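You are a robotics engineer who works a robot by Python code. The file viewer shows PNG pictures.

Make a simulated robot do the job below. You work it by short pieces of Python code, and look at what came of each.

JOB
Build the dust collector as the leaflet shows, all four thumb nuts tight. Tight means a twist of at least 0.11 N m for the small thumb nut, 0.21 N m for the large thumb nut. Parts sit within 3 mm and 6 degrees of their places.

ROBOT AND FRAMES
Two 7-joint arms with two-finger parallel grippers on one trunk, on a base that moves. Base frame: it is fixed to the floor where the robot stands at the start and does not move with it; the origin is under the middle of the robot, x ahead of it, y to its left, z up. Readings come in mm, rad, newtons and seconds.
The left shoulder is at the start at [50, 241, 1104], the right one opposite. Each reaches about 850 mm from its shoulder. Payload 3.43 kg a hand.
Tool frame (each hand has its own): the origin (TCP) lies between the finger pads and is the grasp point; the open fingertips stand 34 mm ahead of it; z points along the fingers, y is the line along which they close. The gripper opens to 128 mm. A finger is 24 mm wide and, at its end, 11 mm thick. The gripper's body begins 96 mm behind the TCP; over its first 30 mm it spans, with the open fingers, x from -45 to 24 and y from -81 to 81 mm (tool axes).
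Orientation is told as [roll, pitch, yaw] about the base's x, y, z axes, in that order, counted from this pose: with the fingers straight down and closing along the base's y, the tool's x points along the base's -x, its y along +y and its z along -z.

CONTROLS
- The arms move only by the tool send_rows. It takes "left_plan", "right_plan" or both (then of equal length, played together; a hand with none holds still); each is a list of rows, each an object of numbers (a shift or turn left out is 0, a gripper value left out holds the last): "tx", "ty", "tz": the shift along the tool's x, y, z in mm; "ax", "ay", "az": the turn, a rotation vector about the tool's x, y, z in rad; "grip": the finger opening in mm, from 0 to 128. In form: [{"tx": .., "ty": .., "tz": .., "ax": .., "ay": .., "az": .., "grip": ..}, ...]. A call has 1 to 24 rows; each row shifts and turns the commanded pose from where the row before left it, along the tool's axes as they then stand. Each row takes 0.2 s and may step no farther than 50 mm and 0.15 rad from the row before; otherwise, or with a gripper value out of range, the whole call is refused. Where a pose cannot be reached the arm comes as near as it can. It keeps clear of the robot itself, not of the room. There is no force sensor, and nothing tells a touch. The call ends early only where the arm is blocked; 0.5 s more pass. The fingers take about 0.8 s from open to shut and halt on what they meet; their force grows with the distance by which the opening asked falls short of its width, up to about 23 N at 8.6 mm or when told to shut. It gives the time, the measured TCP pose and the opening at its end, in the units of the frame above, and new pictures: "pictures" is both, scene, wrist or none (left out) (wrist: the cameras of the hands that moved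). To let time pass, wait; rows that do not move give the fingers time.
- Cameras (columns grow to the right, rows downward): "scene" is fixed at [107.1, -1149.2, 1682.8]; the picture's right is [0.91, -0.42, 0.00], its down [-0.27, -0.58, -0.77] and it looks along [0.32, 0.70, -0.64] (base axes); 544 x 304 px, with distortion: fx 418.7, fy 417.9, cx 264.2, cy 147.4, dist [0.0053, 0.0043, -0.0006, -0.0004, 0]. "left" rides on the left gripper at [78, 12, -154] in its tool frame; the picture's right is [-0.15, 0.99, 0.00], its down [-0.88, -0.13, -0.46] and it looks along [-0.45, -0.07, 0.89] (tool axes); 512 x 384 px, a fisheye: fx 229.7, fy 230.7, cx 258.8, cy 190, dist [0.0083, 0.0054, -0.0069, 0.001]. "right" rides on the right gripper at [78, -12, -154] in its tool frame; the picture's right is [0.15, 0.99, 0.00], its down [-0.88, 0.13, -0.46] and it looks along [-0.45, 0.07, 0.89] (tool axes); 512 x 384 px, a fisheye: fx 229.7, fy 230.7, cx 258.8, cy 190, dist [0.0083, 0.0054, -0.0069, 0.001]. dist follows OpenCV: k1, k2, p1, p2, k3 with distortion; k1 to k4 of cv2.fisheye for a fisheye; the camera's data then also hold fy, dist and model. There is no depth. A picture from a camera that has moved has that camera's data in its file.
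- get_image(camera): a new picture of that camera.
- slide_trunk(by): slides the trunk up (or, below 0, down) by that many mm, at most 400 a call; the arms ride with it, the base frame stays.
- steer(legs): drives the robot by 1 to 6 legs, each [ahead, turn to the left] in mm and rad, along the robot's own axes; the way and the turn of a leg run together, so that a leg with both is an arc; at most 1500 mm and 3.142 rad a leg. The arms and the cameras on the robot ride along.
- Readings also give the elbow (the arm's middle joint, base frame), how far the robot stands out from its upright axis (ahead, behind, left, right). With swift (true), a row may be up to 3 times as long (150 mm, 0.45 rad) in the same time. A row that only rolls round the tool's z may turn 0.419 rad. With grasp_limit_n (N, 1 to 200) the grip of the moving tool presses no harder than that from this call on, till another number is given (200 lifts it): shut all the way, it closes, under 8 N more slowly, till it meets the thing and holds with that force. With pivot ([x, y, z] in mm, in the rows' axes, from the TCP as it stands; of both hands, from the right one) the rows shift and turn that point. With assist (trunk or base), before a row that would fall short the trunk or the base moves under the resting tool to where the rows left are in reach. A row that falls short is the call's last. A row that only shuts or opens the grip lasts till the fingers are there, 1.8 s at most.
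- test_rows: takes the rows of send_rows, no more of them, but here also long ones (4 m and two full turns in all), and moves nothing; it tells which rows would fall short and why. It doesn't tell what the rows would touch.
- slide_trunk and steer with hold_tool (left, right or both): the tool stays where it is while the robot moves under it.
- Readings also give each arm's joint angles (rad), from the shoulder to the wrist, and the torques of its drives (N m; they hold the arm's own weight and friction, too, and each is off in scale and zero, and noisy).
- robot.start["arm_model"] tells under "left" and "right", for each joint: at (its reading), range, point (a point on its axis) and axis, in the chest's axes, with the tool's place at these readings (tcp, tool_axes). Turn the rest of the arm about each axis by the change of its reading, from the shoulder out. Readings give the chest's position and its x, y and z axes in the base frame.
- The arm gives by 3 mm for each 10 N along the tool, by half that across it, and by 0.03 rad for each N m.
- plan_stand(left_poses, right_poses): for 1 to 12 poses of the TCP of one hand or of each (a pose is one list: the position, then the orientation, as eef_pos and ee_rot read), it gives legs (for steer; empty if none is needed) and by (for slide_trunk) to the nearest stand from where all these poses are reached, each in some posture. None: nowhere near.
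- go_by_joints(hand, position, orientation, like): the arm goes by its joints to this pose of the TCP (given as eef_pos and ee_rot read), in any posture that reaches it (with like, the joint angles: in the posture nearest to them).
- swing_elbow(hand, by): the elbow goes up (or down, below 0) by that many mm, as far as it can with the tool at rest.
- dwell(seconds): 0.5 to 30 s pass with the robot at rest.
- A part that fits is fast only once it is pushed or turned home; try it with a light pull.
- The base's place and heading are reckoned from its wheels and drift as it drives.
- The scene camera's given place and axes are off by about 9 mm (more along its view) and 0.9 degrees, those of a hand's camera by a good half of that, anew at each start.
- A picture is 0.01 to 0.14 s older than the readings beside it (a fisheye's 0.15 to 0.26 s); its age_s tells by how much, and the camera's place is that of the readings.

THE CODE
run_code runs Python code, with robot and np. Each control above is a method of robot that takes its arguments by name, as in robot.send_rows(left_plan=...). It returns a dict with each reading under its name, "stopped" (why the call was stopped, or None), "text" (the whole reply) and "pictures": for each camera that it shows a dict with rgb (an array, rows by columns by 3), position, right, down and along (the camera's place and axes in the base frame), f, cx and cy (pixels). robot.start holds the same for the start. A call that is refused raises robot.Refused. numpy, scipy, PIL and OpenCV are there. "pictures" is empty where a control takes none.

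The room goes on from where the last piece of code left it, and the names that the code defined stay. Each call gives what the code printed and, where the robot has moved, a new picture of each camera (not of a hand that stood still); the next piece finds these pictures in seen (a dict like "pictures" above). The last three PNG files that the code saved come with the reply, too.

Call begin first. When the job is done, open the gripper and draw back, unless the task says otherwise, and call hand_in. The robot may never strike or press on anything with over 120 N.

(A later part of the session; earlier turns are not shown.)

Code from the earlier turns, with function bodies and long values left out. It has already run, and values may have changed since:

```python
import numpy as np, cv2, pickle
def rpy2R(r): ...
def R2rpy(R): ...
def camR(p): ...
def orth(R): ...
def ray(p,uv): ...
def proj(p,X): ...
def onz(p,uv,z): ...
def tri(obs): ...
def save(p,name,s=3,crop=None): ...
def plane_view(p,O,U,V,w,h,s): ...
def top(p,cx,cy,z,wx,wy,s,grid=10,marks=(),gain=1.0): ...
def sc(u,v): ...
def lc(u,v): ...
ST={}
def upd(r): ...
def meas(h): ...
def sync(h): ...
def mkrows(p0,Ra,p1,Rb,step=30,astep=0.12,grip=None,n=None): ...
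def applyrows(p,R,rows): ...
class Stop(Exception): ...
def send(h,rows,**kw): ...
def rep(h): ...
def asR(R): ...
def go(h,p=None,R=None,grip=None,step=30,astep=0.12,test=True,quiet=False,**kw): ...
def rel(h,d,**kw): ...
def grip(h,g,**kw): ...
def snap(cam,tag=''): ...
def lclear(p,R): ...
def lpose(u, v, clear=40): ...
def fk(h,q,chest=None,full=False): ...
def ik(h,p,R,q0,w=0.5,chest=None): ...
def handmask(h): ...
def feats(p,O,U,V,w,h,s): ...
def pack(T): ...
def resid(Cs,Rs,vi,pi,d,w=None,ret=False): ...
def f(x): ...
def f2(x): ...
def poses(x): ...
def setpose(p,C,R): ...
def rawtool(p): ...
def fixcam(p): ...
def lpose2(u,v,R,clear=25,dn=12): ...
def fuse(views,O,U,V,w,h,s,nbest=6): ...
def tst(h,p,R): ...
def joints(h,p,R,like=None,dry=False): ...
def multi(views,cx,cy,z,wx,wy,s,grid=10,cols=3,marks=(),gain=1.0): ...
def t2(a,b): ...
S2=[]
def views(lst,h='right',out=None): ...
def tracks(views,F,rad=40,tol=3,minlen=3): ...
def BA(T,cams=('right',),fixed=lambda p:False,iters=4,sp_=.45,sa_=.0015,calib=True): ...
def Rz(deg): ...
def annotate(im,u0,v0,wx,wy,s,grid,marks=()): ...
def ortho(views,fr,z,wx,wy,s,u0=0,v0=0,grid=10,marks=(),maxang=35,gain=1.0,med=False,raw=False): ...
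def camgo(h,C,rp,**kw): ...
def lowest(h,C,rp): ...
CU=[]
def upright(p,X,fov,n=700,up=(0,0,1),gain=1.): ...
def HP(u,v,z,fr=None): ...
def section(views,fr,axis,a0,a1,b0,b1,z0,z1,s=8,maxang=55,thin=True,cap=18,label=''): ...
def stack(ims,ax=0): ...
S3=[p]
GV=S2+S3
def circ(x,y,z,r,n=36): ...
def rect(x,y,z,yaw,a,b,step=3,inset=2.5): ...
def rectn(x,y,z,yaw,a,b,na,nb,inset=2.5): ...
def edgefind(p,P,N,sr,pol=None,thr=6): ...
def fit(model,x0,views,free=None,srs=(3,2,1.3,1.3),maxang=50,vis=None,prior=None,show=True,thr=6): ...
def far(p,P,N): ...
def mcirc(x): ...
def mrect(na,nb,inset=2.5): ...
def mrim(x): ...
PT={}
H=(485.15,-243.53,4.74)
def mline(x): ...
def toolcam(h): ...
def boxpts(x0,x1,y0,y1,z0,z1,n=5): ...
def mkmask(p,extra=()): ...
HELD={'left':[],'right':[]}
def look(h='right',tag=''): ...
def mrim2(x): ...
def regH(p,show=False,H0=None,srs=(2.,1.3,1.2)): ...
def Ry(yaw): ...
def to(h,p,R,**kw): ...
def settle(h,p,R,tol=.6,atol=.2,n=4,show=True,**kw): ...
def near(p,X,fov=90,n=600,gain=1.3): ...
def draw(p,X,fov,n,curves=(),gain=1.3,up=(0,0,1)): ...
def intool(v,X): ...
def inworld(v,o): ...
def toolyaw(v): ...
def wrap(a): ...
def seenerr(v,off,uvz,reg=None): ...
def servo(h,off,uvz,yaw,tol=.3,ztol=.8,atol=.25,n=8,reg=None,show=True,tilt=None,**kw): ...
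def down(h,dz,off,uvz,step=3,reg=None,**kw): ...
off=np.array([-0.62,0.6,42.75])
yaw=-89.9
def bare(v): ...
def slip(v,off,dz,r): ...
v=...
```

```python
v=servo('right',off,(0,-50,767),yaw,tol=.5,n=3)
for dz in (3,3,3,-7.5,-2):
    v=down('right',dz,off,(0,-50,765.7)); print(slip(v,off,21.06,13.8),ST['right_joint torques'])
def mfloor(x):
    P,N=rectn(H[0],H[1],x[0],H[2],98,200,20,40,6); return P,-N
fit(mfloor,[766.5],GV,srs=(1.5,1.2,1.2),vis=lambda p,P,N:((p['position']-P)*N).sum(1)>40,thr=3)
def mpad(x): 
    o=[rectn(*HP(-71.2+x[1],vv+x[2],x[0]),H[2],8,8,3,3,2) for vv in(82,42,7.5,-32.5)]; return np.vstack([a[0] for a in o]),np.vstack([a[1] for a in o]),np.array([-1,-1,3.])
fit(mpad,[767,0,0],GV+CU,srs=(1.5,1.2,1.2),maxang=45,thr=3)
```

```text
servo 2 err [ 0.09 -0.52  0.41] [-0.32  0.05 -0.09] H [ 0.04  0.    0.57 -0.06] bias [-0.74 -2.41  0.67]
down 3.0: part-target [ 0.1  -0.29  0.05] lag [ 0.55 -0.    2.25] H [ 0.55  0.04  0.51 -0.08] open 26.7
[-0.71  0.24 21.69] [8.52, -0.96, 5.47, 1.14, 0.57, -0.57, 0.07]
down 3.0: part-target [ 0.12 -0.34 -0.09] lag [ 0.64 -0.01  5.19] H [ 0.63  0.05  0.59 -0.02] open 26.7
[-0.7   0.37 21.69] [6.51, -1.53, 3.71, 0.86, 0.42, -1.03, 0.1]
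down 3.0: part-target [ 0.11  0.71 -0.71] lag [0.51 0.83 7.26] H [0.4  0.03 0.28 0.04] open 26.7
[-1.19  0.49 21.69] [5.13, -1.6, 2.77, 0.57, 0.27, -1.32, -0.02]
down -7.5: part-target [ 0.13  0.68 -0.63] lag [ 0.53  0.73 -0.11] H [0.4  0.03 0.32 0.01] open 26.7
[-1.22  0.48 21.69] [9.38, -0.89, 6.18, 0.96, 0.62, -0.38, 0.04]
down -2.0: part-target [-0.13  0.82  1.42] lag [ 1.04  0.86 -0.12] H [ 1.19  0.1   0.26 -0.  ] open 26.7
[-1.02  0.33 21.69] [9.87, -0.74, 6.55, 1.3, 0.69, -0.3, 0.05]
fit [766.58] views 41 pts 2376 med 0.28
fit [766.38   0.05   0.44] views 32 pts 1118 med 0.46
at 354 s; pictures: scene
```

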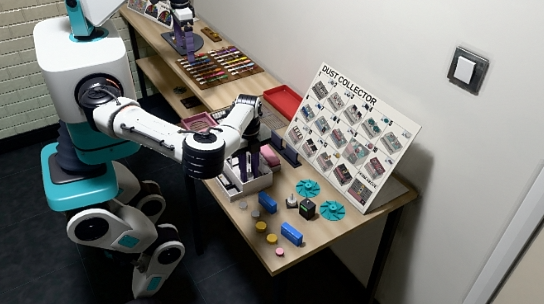

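```python
v=down('right',2,off,(0,-50,765.7))
grip('right',42); HELD['right']=[]
rel('right',[0,0,20],step=10,quiet=True); rel('right',[0,0,75],quiet=True); v=look()
def toH(X,x=None):
    fr=H if x is None else (x[0],x[1],x[3]); o=Rz(fr[2]).T@(np.asarray(X[:3])-[fr[0],fr[1],0 if x is None else x[2]-818.7]); return o
x=regH(v,True); c=fit(mcirc,[*HP(0,-50,787+x[2]-818.7),13.8],[v],free=[0,1]); print(toH(c,x))
a=draw(v,HP(0,-50,775),80,700)
R=Ry(-20.11-90); m=PT['motB']
to('right',[m[0],m[1],895],R,grip=46)
v=settle('right',[m[0],m[1],845],R,tol=1,n=2)
v=settle('right',[m[0],m[1],802.7],R,step=15,tol=.8,atol=.3)
xh=regH(v,True); c=fit(mcirc,m,[v],free=[0,1,3]); print(intool(v,c[:3]))
save(np.hstack([a,draw(v,[m[0],m[1],781],90,700,[circ(*m)[0]])]),'a',1)
```

```text
down 2.0: part-target [-0.08  0.25  0.07] lag [-0.42  0.23  0.38] H [-0.41 -0.03  0.1   0.05] open 26.7
fit [ 485.14 -243.62  818.42    4.77    0.  ] views 1 pts 231 med 0.15
fit [ 489.03 -292.93  786.72   13.8 ] views 1 pts 36 med 0.23
[ -0.23 -49.46 787.  ]
settle 1 err [ 0.3  -0.03 -0.04] [0.04 0.06 0.18] bias [-1.01 -1.46  0.77] [-0.21 -0.01  0.19]
settle 3 err [-0.29  0.47 -0.88] [-0.01 -0.04  0.15] bias [-0.13 -0.87 -0.01] [-0.19 -0.03  0.23]
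fit [ 485.65 -243.73  817.4     4.75    0.  ] views 1 pts 86 med 0.03
fit [ 563.46 -436.1   781.06   13.78] views 1 pts 36 med 0.18
[-0.07  0.87 20.76]
at 367 s; pictures: scene, right, a.png
```

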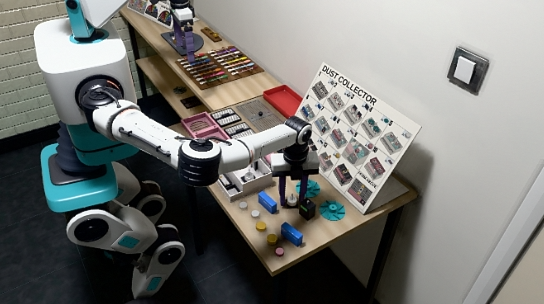

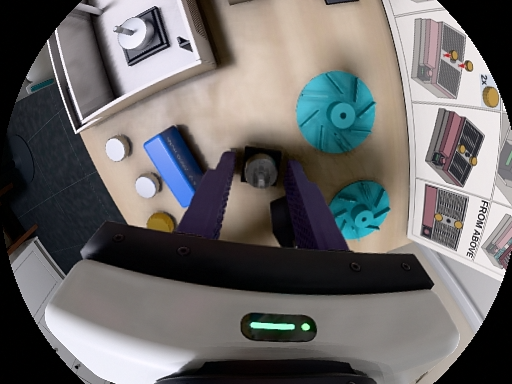

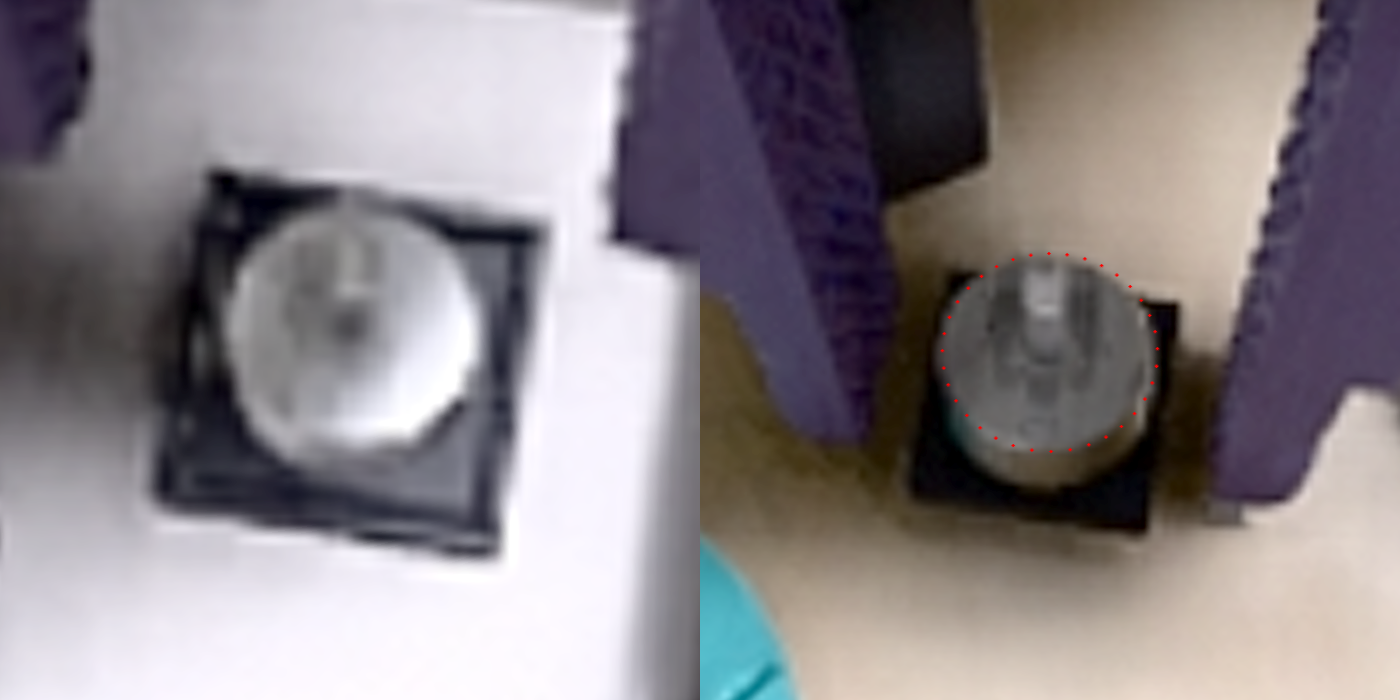

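```python
grip('right',0); v2=look(); print(ST['right_opening'])
dzm=781.06-802.3
rel('right',[0,0,30],step=10,quiet=True); rel('right',[0,0,70],quiet=True); v=look()
c=fit(mcirc,[v['t'][0],v['t'][1],v['t'][2]+dzm,13.8],[v],free=[0,1]); oc=intool(v,c[:3]); print(oc,ST['right_opening'])
b=fit(mrect(10,10),[c[0],c[1],c[2]-21,-20.1,34,34],[v],free=[3,5],srs=(1.5,1.2),vis=lambda p,P,N:N[:,1]>.9); print(b[3]-toolyaw(v))
off=np.array([oc[0],0.3,oc[2]+21.06]); HELD['right']=[boxpts(-19,19,-19,19,0,44)]
yaw=-(b[3]-toolyaw(v))*.5-45
to('right',[540,-330,920],Ry(H[2]+yaw)); to('right',HP(0,50,878)+[0,0,42],Ry(H[2]+yaw))
v=servo('right',off,(0,50,830),yaw,tol=1)
v=servo('right',off,(0,50,775.5),yaw,step=10,tol=.45,show=2); print(slip(v,off,21.06,13.8))
save(draw(v,HP(0,50,775),80,700),'a',1)
```

```text
26.4
fit [ 562.74 -435.35  882.05   13.8 ] views 1 pts 18 med 0.55
[ 1.25  0.18 21.24] 26.4
fit [ 562.74 -435.35  861.05  -20.61   34.     32.41] views 1 pts 10 med 0.13
89.70908195992013
servo 1 err [ 0.25  0.08 -0.  ] [-0.05  0.17 -0.21] H [ 0.02 -0.31 -0.18 -0.03] bias [-1.   -1.39 -0.61]
   [ 0.1  -0.13  0.52] [-0.08  0.21 -0.15]
servo 0 err [ 0.1  -0.13  0.52] [-0.08  0.21 -0.15] H [ 0.61 -0.47  0.12 -0.04] bias [-1.   -1.39 -0.61]
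[ 1.37  0.25 21.24]
at 379 s; pictures: scene, right, a.png
```

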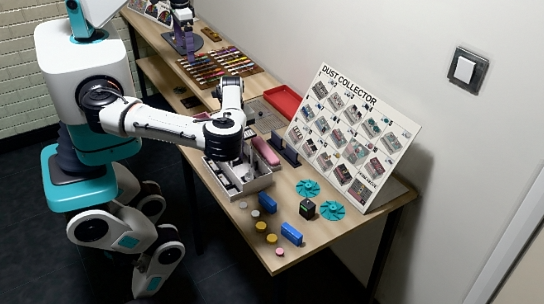

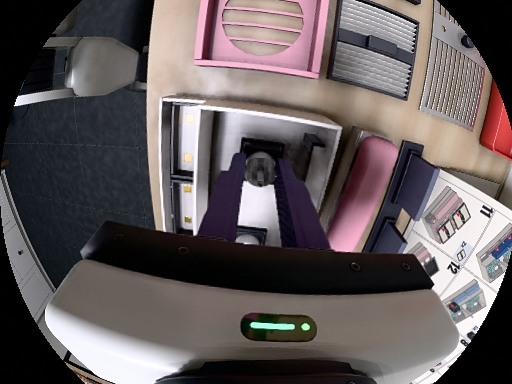

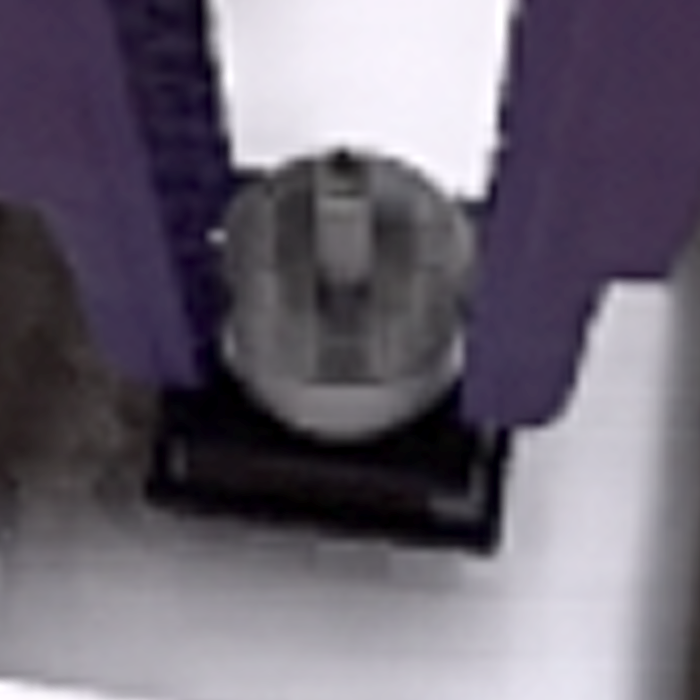

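```python
print(slip(v2,off,21.06,13.8))
for dz in (3,3,3,2,2):
    v=down('right',dz,off,(0,50,765.7)); print(slip(v,off,21.06,13.8))
save(draw(v,HP(0,50,775),80,700),'a',1)
```

```text
[ 1.42  0.72 21.24]
down 3.0: part-target [ 0.34 -0.24  7.49] lag [ 0.54 -0.32  1.69] H [-0.03 -0.2   1.   -0.11] open 26.4
[ 1.29  0.17 21.24]
down 3.0: part-target [0.27 0.21 4.76] lag [0.41 0.16 1.75] H [-0.11 -0.13  0.78 -0.12] open 26.4
[ 1.05  0.9  21.24]
down 3.0: part-target [0.26 0.21 1.74] lag [ 1.23 -0.1   1.31] H [ 0.83 -0.38  0.37 -0.03] open 26.4
[ 0.85  1.57 21.24]
down 2.0: part-target [0.29 0.23 1.3 ] lag [ 1.29 -0.11  2.85] H [ 0.95 -0.39  0.35  0.01] open 26.4
[ 0.93  1.65 21.24]
down 2.0: part-target [0.32 0.26 1.23] lag [ 1.33 -0.07  4.85] H [ 1.   -0.38  0.42  0.05] open 26.4
[ 0.95  1.58 21.24]
at 384 s; pictures: scene, right, a.png
```

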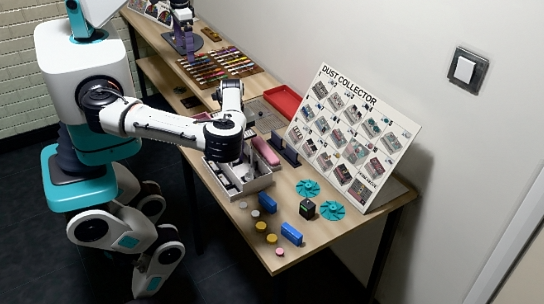

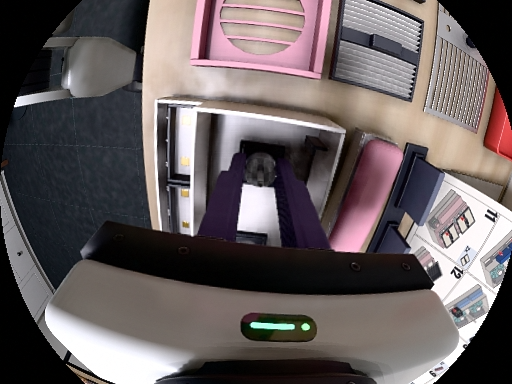

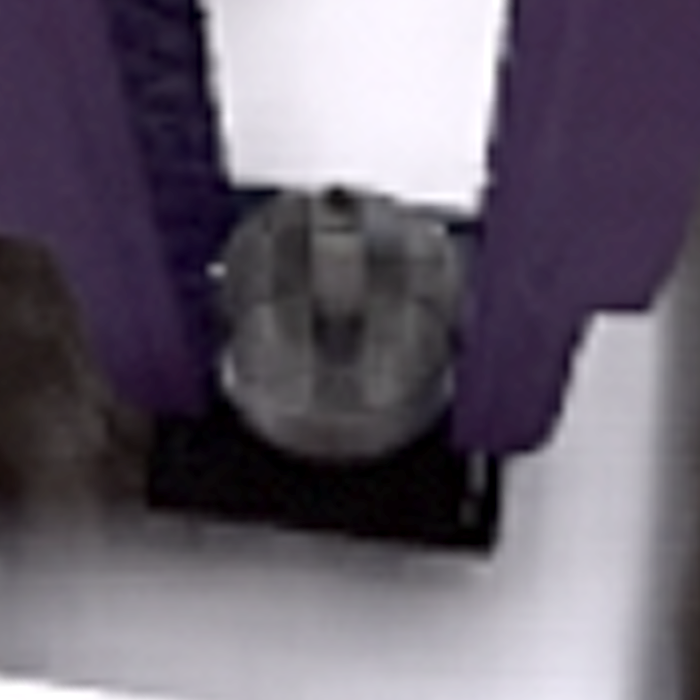

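```python
rel('right',[0,0,3],quiet=True,test=False); grip('right',42); HELD['right']=[]
rel('right',[0,0,20],step=10,quiet=True); rel('right',[0,0,75],quiet=True); grip('right',100)
def regview(p,reg=None):
    """move the picture's pose so that the housing is at H"""
    x=(reg or regH)(p); Rr_=Rz(H[2]-x[3]); c=np.array(x[:3]); d=np.array([H[0],H[1],818.7])
    setpose(p,Rr_@(p['position']-c)+d,Rr_@camR(p)); p['t']=Rr_@(p['t']-c)+d; p['Rt']=Rr_@p['Rt']; p['dH']=x[:4]-[H[0],H[1],818.7,H[2]]; return p
def survey(lst,h='right',reg=True):
    out=[]
    for pos,rp in lst:
        try: to(h,pos,rp); p=look(h); out.append(regview(p) if reg else p)
        except Stop: print('skip',pos)
    if reg: print('mean housing shift',np.mean([p['dH'] for p in out],0))
    return out
W=survey([([485,-200,895],[0,0,-85]),([485,-300,895],[0,0,-85]),([490,-380,895],[0,0,-85]),([430,-300,895],[0,0,-85]),([550,-300,895],[0,0,-85]),([520,-200,895],[0,0,-30]),([620,-250,890],[0,-35,0])])
for vv in(-50,50):
    c=fit(mcirc,[*HP(0,vv,787),13.8],W); print(toH(c))
save(np.hstack([draw(W[-1],HP(0,vv,795),70,700) for vv in (50,-50)]),'a',1)
```

```text
mean housing shift [ 0.47  0.15  0.09 -0.03]
fit [ 488.78 -293.05  787.61   13.74] views 6 pts 201 med 0.2
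[ -0.47 -49.65 787.61]
fit [ 481.39 -193.98  787.93   13.7 ] views 5 pts 180 med 0.14
[  0.35  49.69 787.93]
at 401 s; pictures: scene, right, a.png
```

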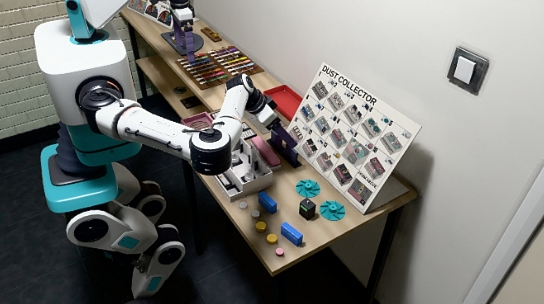

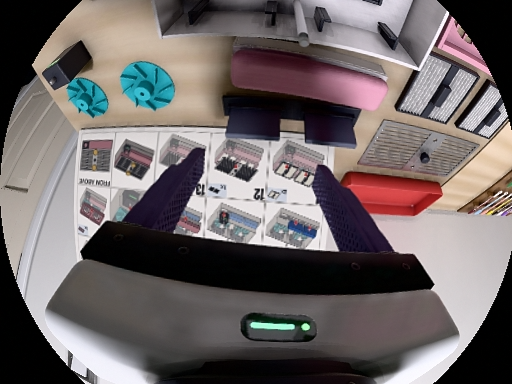

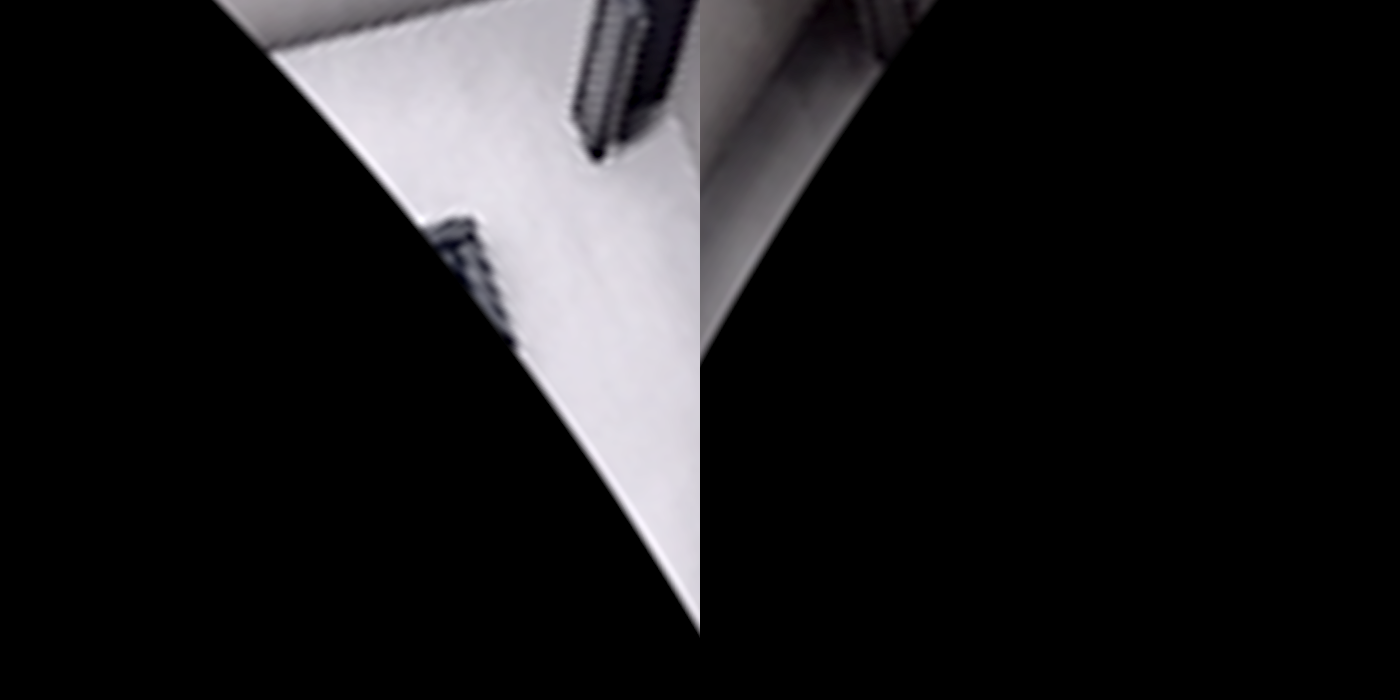

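```python
W2=survey([([500,-240,890],[0,-30,0])])
for k,(u_,v_) in dict(plA=(31,41),plB=(33.5,-47.5)).items():
    c=HP(u_,v_,812,(620,-215,4.74)); print(k,end=' '); PT[k]=fit(mrect(3,18,2),[*c,6.2,8,60],GV,srs=(3,2,1.3,1.3),vis=far,maxang=55)
save(stack([draw(W[-1],[650,-215,790],(200,70),1400,gain=1.8),np.hstack([draw(W2[-1],HP(0,vv,795),70,700) for vv in (50,-50)])]),'a',1)
save(stack([stack([ortho(GV,(x_[0],x_[1],x_[3]),x_[2],40,80,8,marks=[rectn(0,0,0,0,x_[4],x_[5],2,2,0)[0][[0,1,3,2]]],maxang=45,gain=1.6) for x_ in [PT[k] for k in ('plA','plB')]],1)]+[ortho(S2+S3+CU+W,H,z,24,180,7.5,43,0,maxang=45,gain=1.5) for z in (798,800,802)]),'b',1)
```

```text
mean housing shift [ 0.24  0.34 -0.31 -0.03]
plA fit [ 647.15 -171.85  812.6     6.81    7.62   59.35] views 28 pts 541 med 0.22
plB fit [ 657.59 -259.21  812.45    6.64    7.56   59.34] views 31 pts 592 med 0.25
at 403 s; pictures: scene, right, a.png, b.png
```

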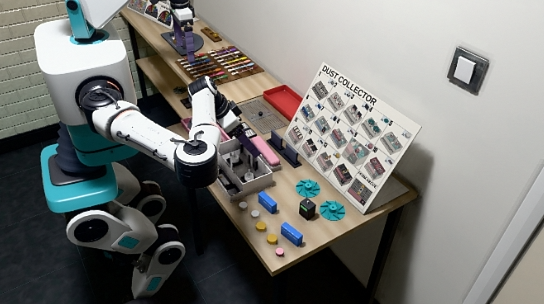

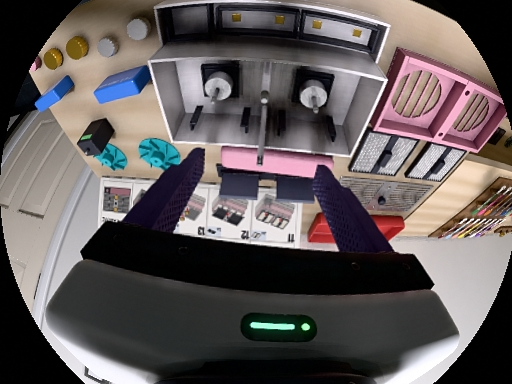

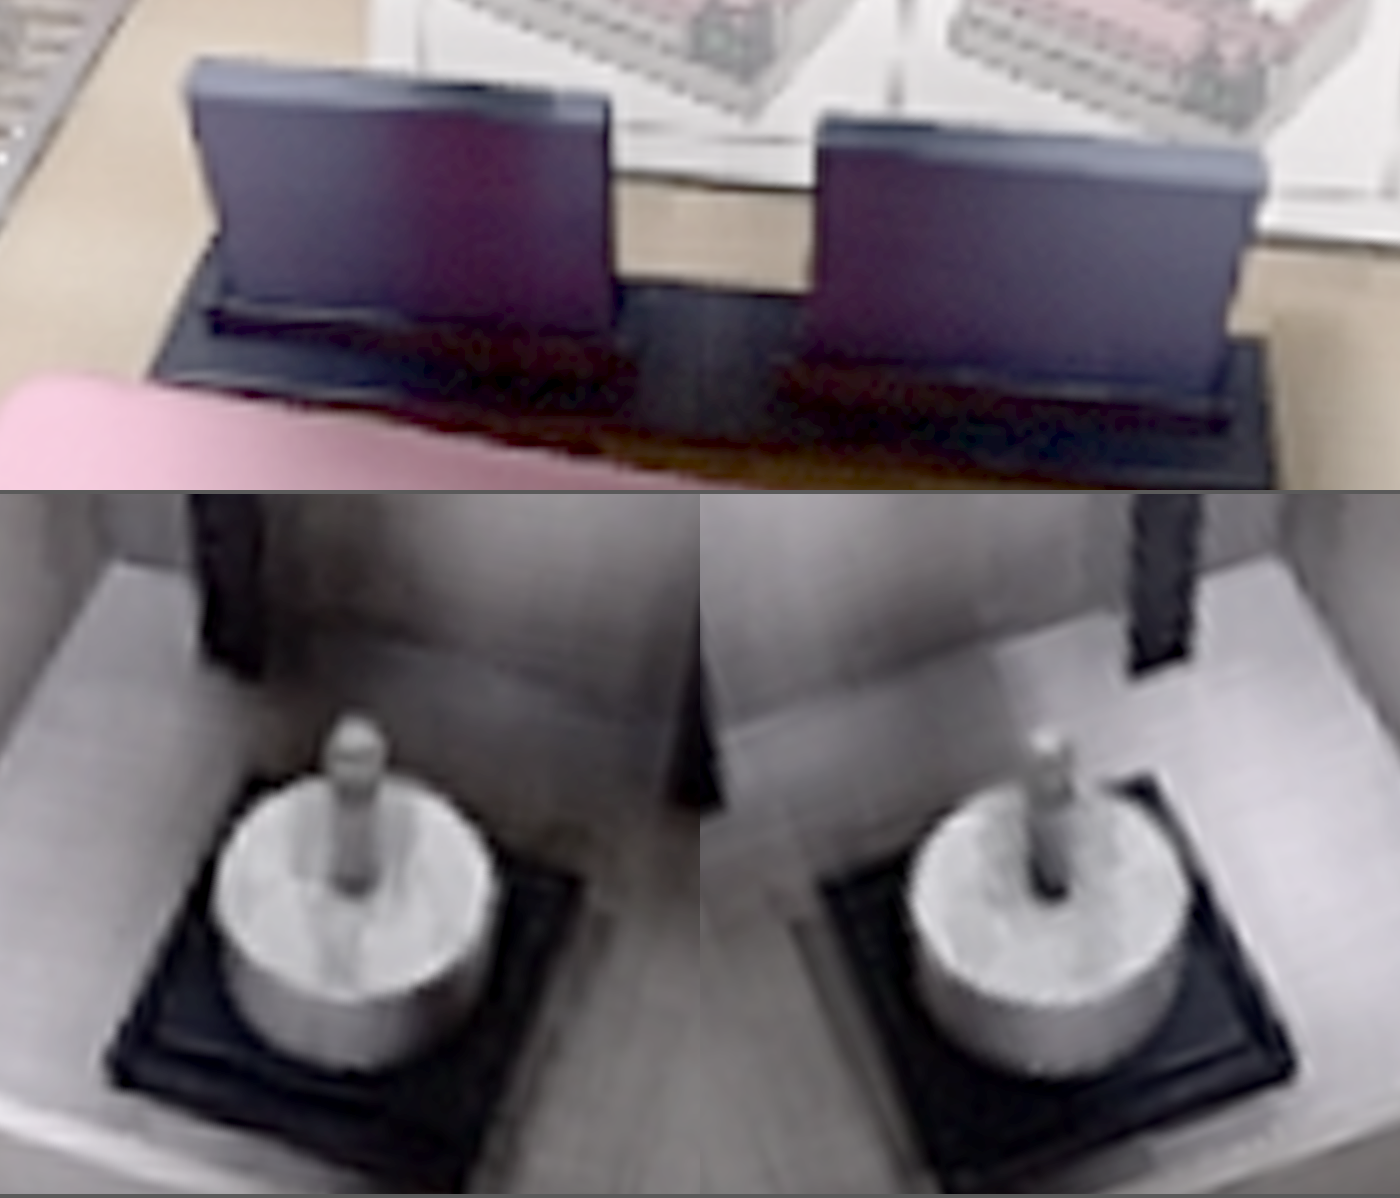

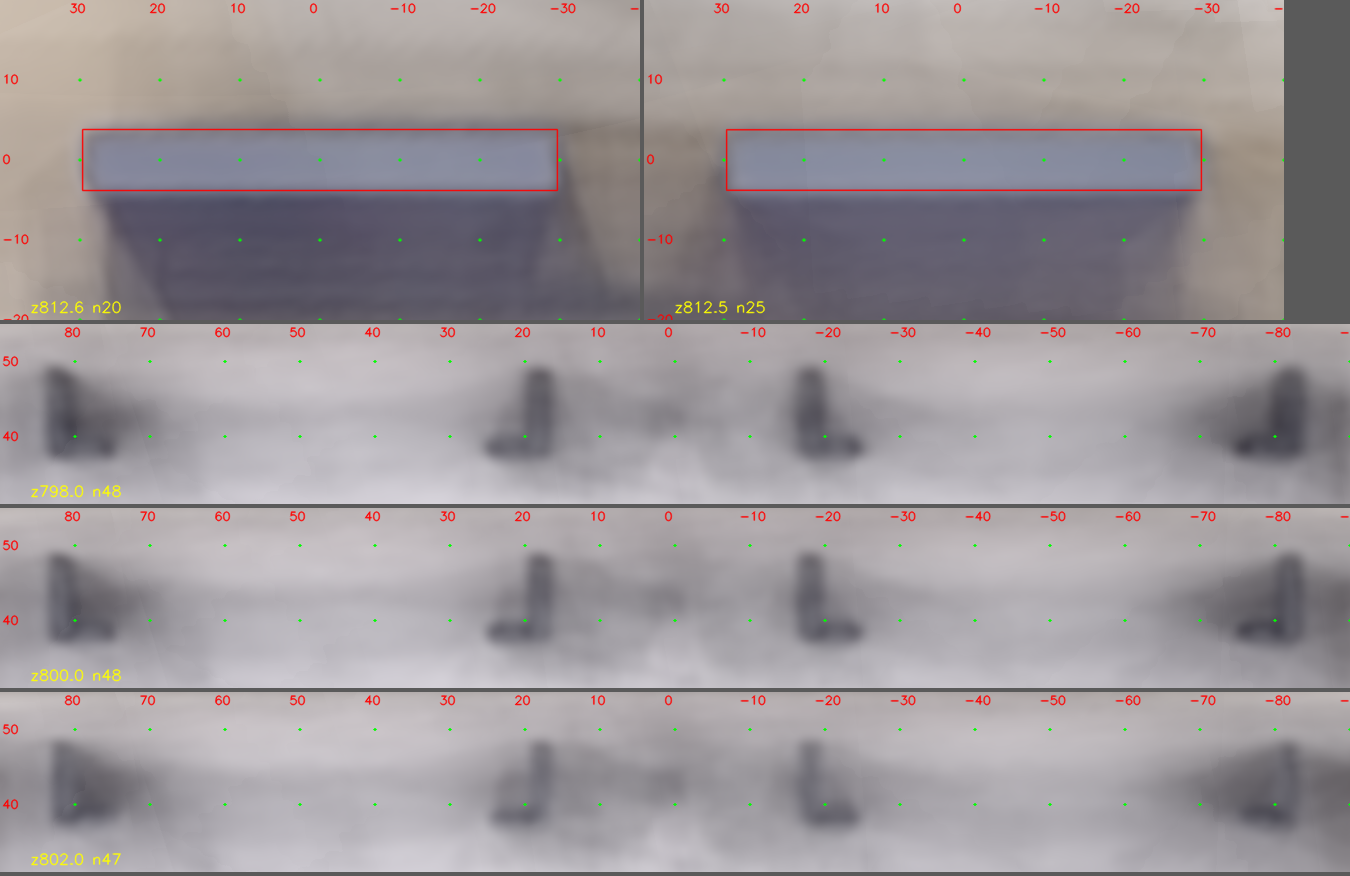

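```python
to('right',[540,-240,930],Ry(-40))
m=PT['plB']; R=Ry(m[3]-90)
to('right',[m[0],m[1],900],R,grip=26)
v=settle('right',[m[0],m[1],865],R,tol=1,n=2)
v=settle('right',[m[0],m[1],812.7-9+34],R,step=12,tol=.7,atol=.3)
xh=regH(v,True)
grip('right',0); v2=look(); print(ST['right_opening'])
save(np.hstack([draw(q,m[:3],90,700,[rectn(*m,3,18)[0]],gain=1.6) for q in (v,v2)]),'a',1)
```

```text
settle 1 err [-0.3  -0.22  1.75] [-0.02  0.18 -0.21] bias [-0.39 -0.79 -0.22] [0.1  0.13 0.44]
settle 2 err [-0.17  0.35 -0.06] [-0.04  0.3  -0.22] bias [ 0.14 -1.09  0.46] [-0.09  0.15  0.15]
fit [ 485.13 -243.08  818.86    4.63    0.  ] views 1 pts 245 med 0.14
6.9
at 414 s; pictures: scene, right, a.png
```

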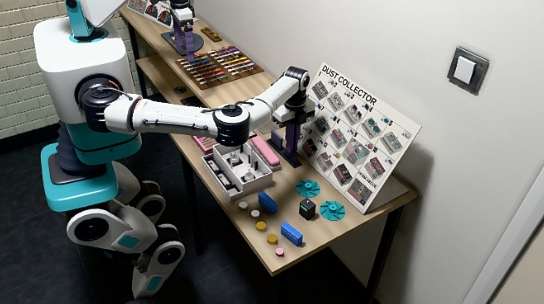

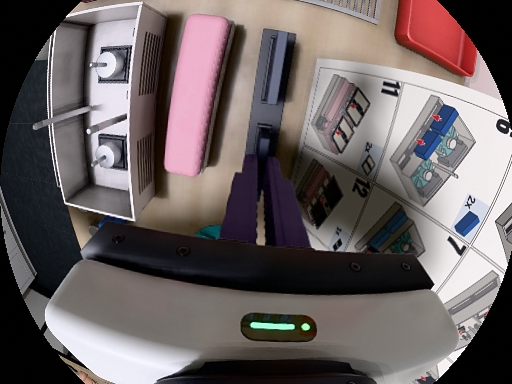

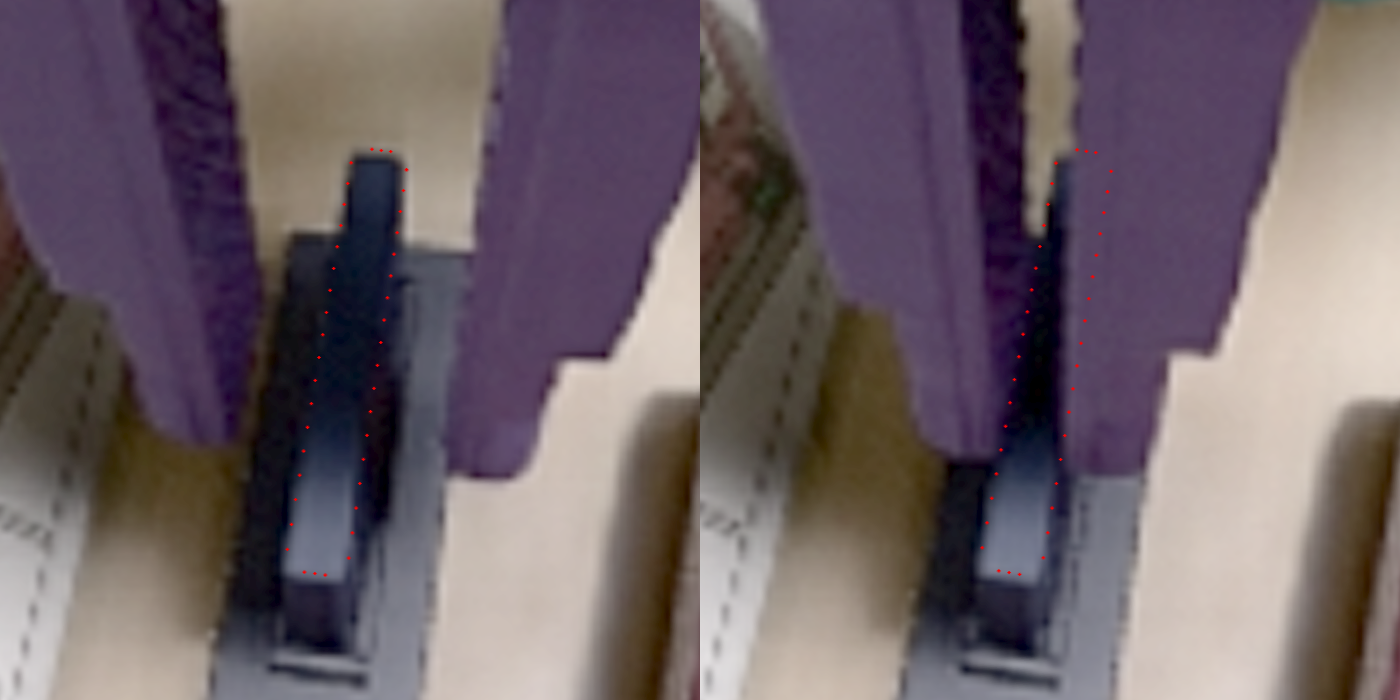

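```python
ztop=v2['t'][2]-(xh[2]-818.7)-812.6; print(ztop)
rel('right',[0,0,16],step=4,quiet=True); rel('right',[0,0,84],quiet=True); v=look()
to('right',[560,-380,940],Ry(H[2]-90)); v3=look()
def tview(v,plane,c,a0,a1,b0,b1,s=10,gain=1.5,grid=5):
    """picture on a tool-frame plane: 'z': right=+y, down=-x... 'x': right=+y, down=+z"""
    t_,R_=v['t'],v['Rt']
    if plane=='z': O=t_+R_@[b0,a0,c]; U,V=R_[:,1],R_[:,0]
    elif plane=='x': O=t_+R_@[c,a0,b0]; U,V=R_[:,1],R_[:,2]
    else: O=t_+R_@[a0,c,b0]; U,V=R_[:,0],R_[:,2]
    im=plane_view(v,O,U,V,a1-a0,b1-b0,s); im=np.ascontiguousarray((255*(im/255.)**(1/gain)).astype(np.uint8))
    for a in np.arange(np.ceil(a0/grid)*grid,a1,grid):
        if a%(2*grid)==0: cv2.putText(im,'%d'%a,(int((a-a0)*s)-8,12),0,.4,(255,0,0),1,cv2.LINE_AA)
        for b in np.arange(np.ceil(b0/grid)*grid,b1,grid): cv2.circle(im,(int(((a-a0)*s-.5)*16),int(((b-b0)*s-.5)*16)),16,(0,255,0),-1,cv2.LINE_AA,4)
    for b in np.arange(np.ceil(b0/grid/2)*grid*2,b1,2*grid): cv2.putText(im,'%d'%b,(2,int((b-b0)*s)+4),0,.4,(255,0,0),1,cv2.LINE_AA)
    return im
save(stack([tview(v,'z',ztop,-17,17,-37,42),tview(v3,'z',ztop,-17,17,-37,42),tview(v,'z',ztop+49,-17,17,-37,42),tview(v3,'z',ztop+49,-17,17,-37,42)],1),'a',1)
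```

```text
24.748726280718074
at 419 s; pictures: scene, right, a.png
```

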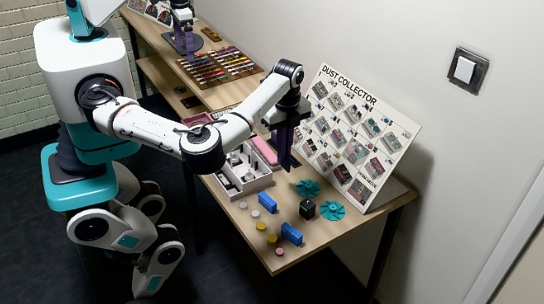

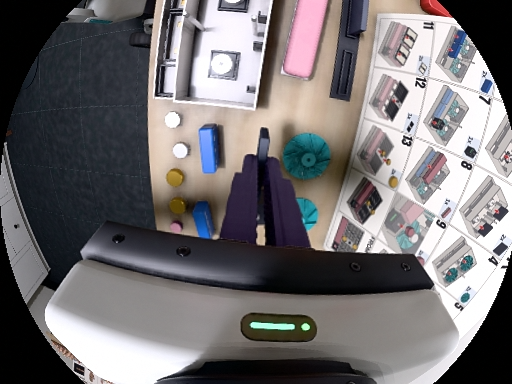

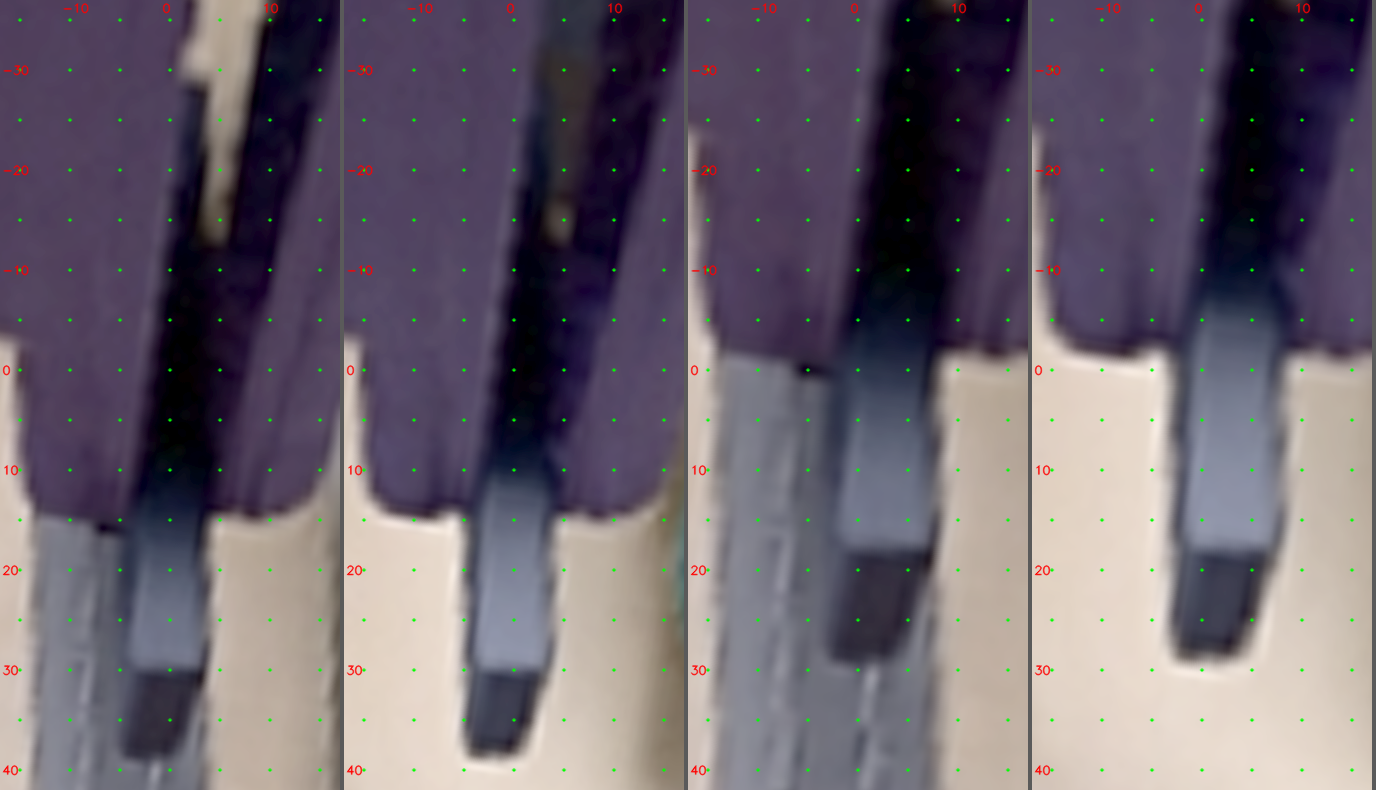

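```python
off=np.array([0.2,0.3,ztop+48]); HELD['right']=[boxpts(-32,32,-6,6,ztop-2,ztop+51)]
yaw=-90
to('right',HP(42,-50,862)+[0,0,off[2]],Ry(H[2]+yaw))
v=servo('right',off,(42,-50,826),yaw,tol=.8)
v=servo('right',off,(42,-50,806),yaw,step=8,tol=1,n=2)
v=servo('right',off,(44.4,-50,804),yaw,step=8,tol=.4,show=2)
e,x=seenerr(v,off,(0,0,0)); fr=(x[0],x[1],x[3])
save(draw(v,HP(44,-35,805),60,800,[rectn(*HP(44.5,-50,800,fr),x[3],9,61,4,20,.5)[0],rectn(*inworld(v,off),toolyaw(v)+90,8,60,4,20,.5)[0]],gain=1.6),'a',1)
```

```text
servo 1 err [-0.28  0.06  0.59] [ 0.14 -0.03  0.08] H [ 0.31  0.27  0.1  -0.06] bias [-0.42 -1.69  0.46]
servo 1 err [ 0.62 -0.06  0.18] [ 0.11 -0.02  0.12] H [ 0.67  0.2   0.08 -0.01] bias [-0.65 -1.52  1.33]
   [ 0.36 -0.21  0.26] [ 0.08 -0.07  0.09]
   [ 0.45 -0.25  0.3 ] [ 0.08 -0.08  0.11]
   [-0.59  0.19  0.12] [0.18 0.05 0.05]
   [ 0.47  0.81 -0.31] [0.13 0.03 0.07]
   [ 0.01 -0.26 -0.33] [ 0.17 -0.03  0.08]
servo 4 err [ 0.01 -0.26 -0.33] [ 0.17 -0.03  0.08] H [-0.14 -0.54  0.2  -0.01] bias [-0.07 -1.51  1.33]
at 429 s; pictures: scene, right, a.png
```

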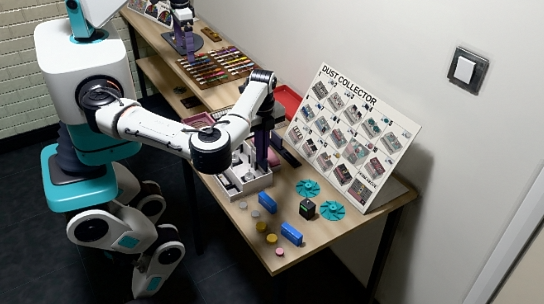

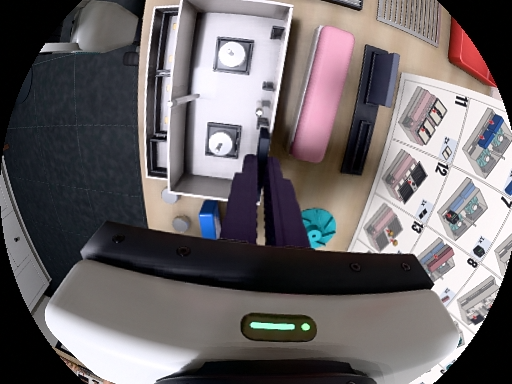

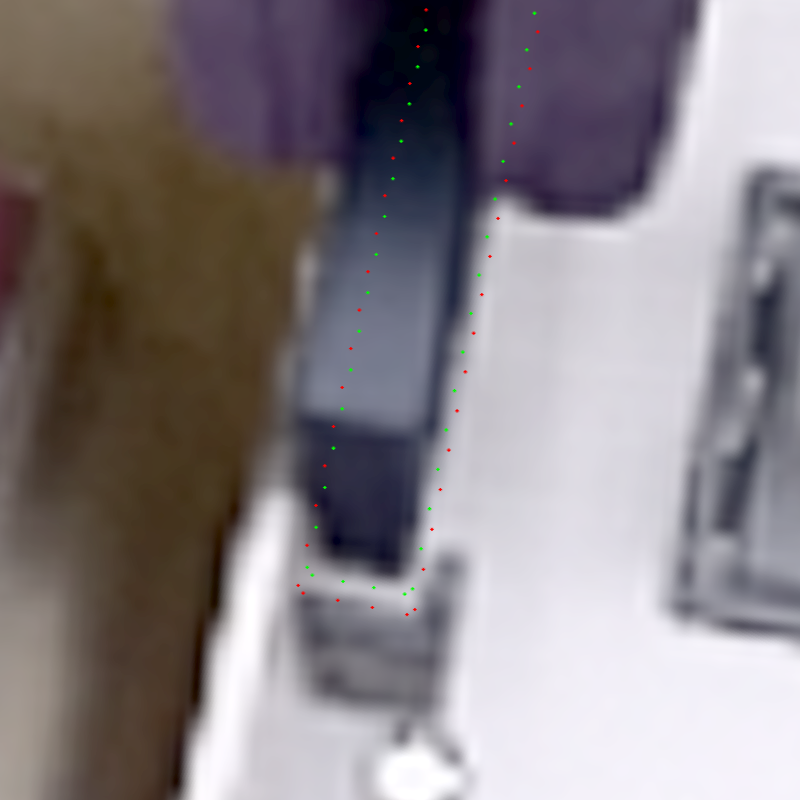

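```python
ims=[]
for dz in (3,3,3):
    v=down('right',dz,off,(44.5,-50,766.5)); ims.append(tview(v,'z',ztop,-17,17,-37,48))
save(stack(ims,1),'a',1)
```

```text
down 3.0: part-target [-0.01 -0.31 34.23] lag [-0.09 -0.1   0.14] H [-0.21  0.38  0.4  -0.02] open 6.9
down 3.0: part-target [ 0.23 -0.27 33.9 ] lag [0.3  0.16 2.16] H [ 0.27  0.1  -0.23 -0.08] open 6.9
down 3.0: part-target [ 0.47  0.33 32.85] lag [0.15 0.63 4.25] H [-0.11 -0.22 -0.1   0.08] open 6.9
at 432 s; pictures: scene, right, a.png
```

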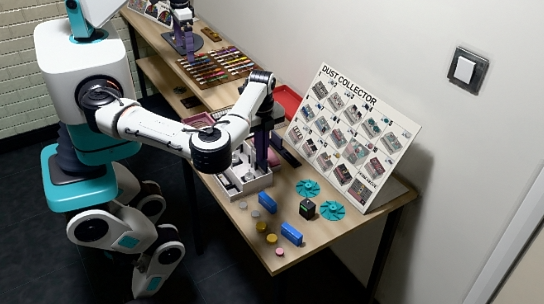

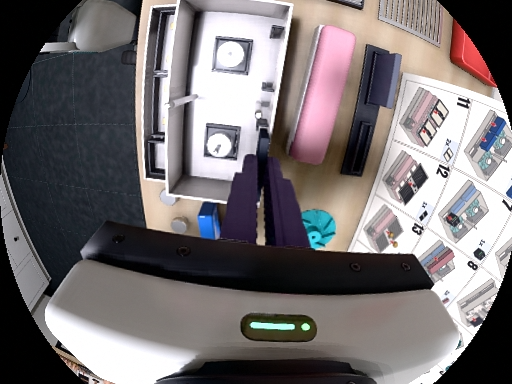

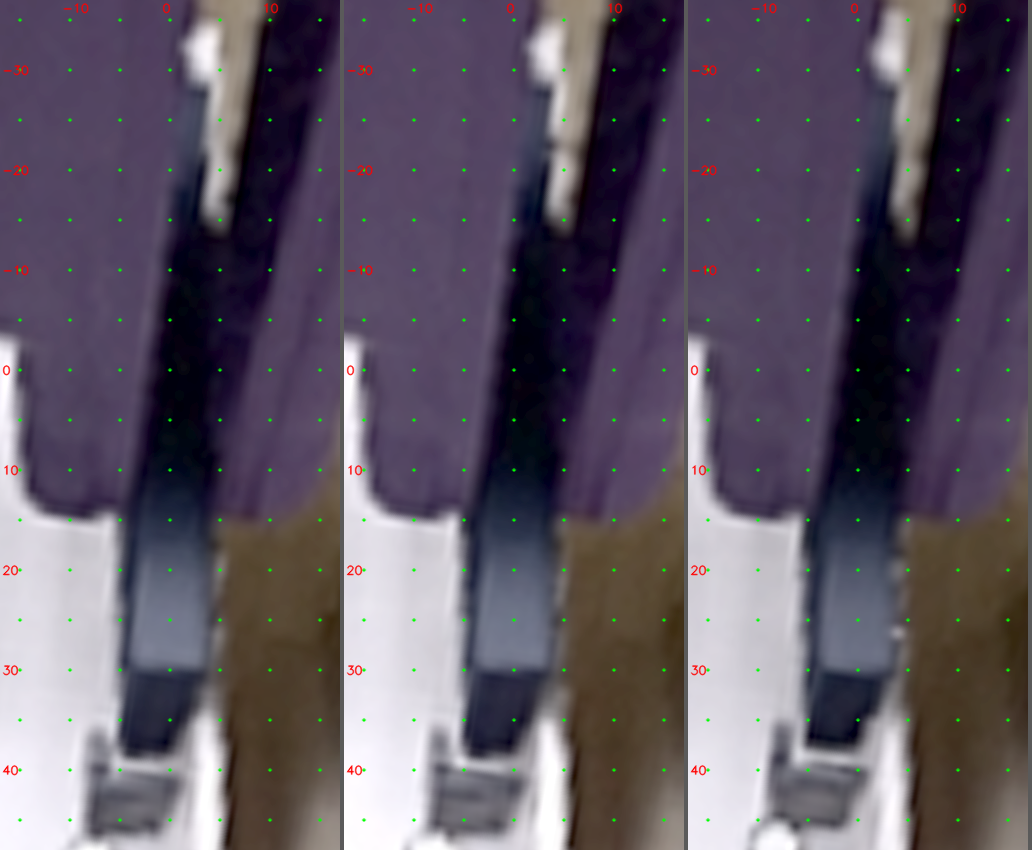

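```python
rel('right',[0,0,8],step=4,quiet=True,test=False); v=look()
def prof(v,P0,P1,Wd,n=81,k=7):
    """mean colour along tool-frame line P0->P1, averaged across +-Wd"""
    t=np.linspace(0,1,n)[:,None,None]; w=np.linspace(-1,1,k)[None,:,None]
    X=np.array(P0,float)+(np.array(P1,float)-P0)*t+w*np.array(Wd,float)
    uv=proj(v,X@v['Rt'].T+v['t']).astype(np.float32)
    return cv2.remap(v['rgb'].astype(np.float32),uv[...,0],uv[...,1],cv2.INTER_CUBIC).mean(1)
def edge1(v,P0,P1,Wd,n=81):
    g=prof(v,P0,P1,Wd,n); m=np.linalg.norm(np.gradient(g,axis=0),axis=1); k=m[3:-3].argmax()+3
    w=np.maximum(m-.5*m[k],0); lo=k;hi=k
    while lo>0 and w[lo]>0: lo-=1
    while hi<n-1 and w[hi]>0: hi+=1
    t=(w[lo:hi+1]*np.arange(lo,hi+1)).sum()/w[lo:hi+1].sum()/(n-1)
    return np.array(P0,float)+(np.array(P1,float)-P0)*t
for q in (v2,v3,v):
    print([round(float(a),2) for a in (edge1(q,[26,0,ztop],[34,0,ztop],[0,2,0])[0],edge1(q,[25,.3,ztop+48],[32,.3,ztop+48],[0,2,0])[0],edge1(q,[-33,2.8,ztop],[-26,2.8,ztop],[0,.4,0])[0])])
save(stack([tview(q,'z',ztop+48,-17,17,-7,48,gain=1.3) for q in (v2,v3,v)],1),'a',1)
```

```text
[29.75, 29.68, -29.19]
[29.95, 29.51, -32.6]
[30.17, 28.71, -32.78]
at 434 s; pictures: scene, right, a.png
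```

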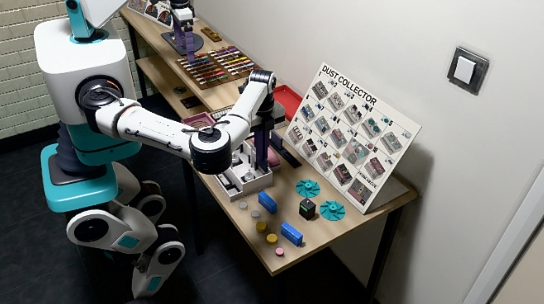

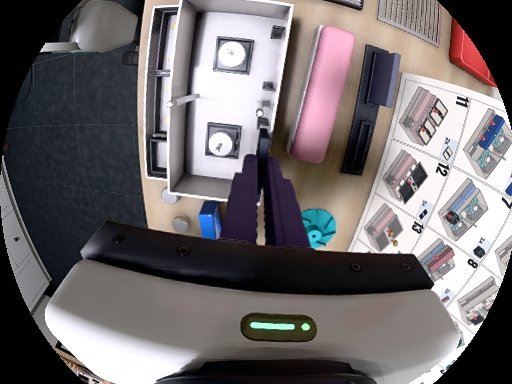

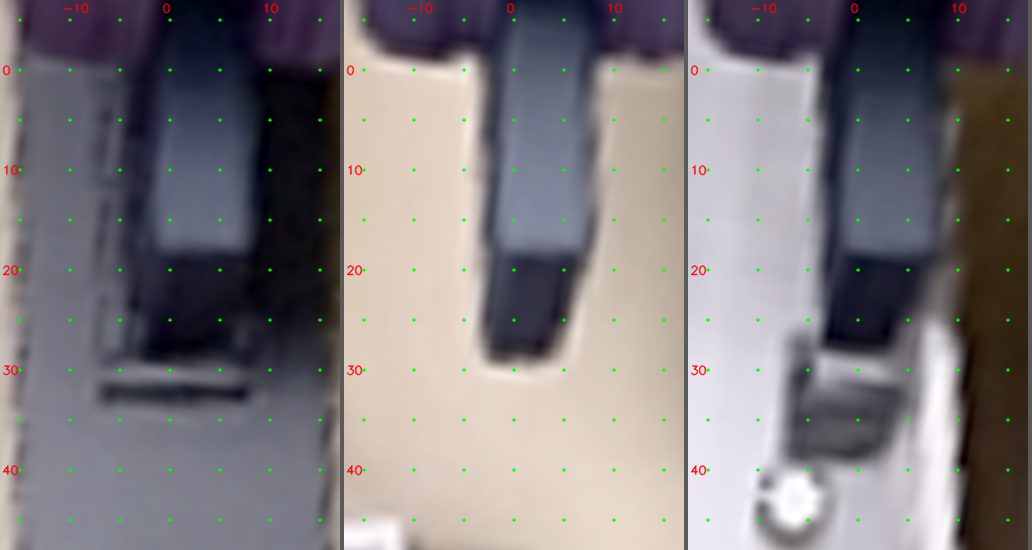

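```python
off=np.array([-1.2,0.2,ztop+48])
v=servo('right',off,(44.5,-50,802.5),yaw,step=8,tol=.35,tilt=[0,.02,0],show=2)
ims=[]
for dz in (3,3):
    v=down('right',dz,off,(44.5,-50,766.5)); ims.append(tview(v,'z',ztop+48,-17,17,-7,48,gain=1.3))
save(stack(ims,1),'a',1)
```

```text
[-0.05 -0.28 -0.44] [-0.12 -0.13  0.08]
servo 0 err [-0.05 -0.28 -0.44] [-0.12 -0.13  0.08] H [ 0.63 -0.44  0.24 -0.06] bias [-0.07 -1.51  1.33]
down 3.0: part-target [-0.17 -0.29 32.46] lag [ 0.88 -0.31 -0.82] H [ 1.29 -0.08 -0.28 -0.05] open 6.9
down 3.0: part-target [-0.12 -0.25 29.85] lag [ 0.06 -0.01 -0.05] H [ 0.45  0.18  0.1  -0.1 ] open 6.9
at 437 s; pictures: scene, right, a.png
```

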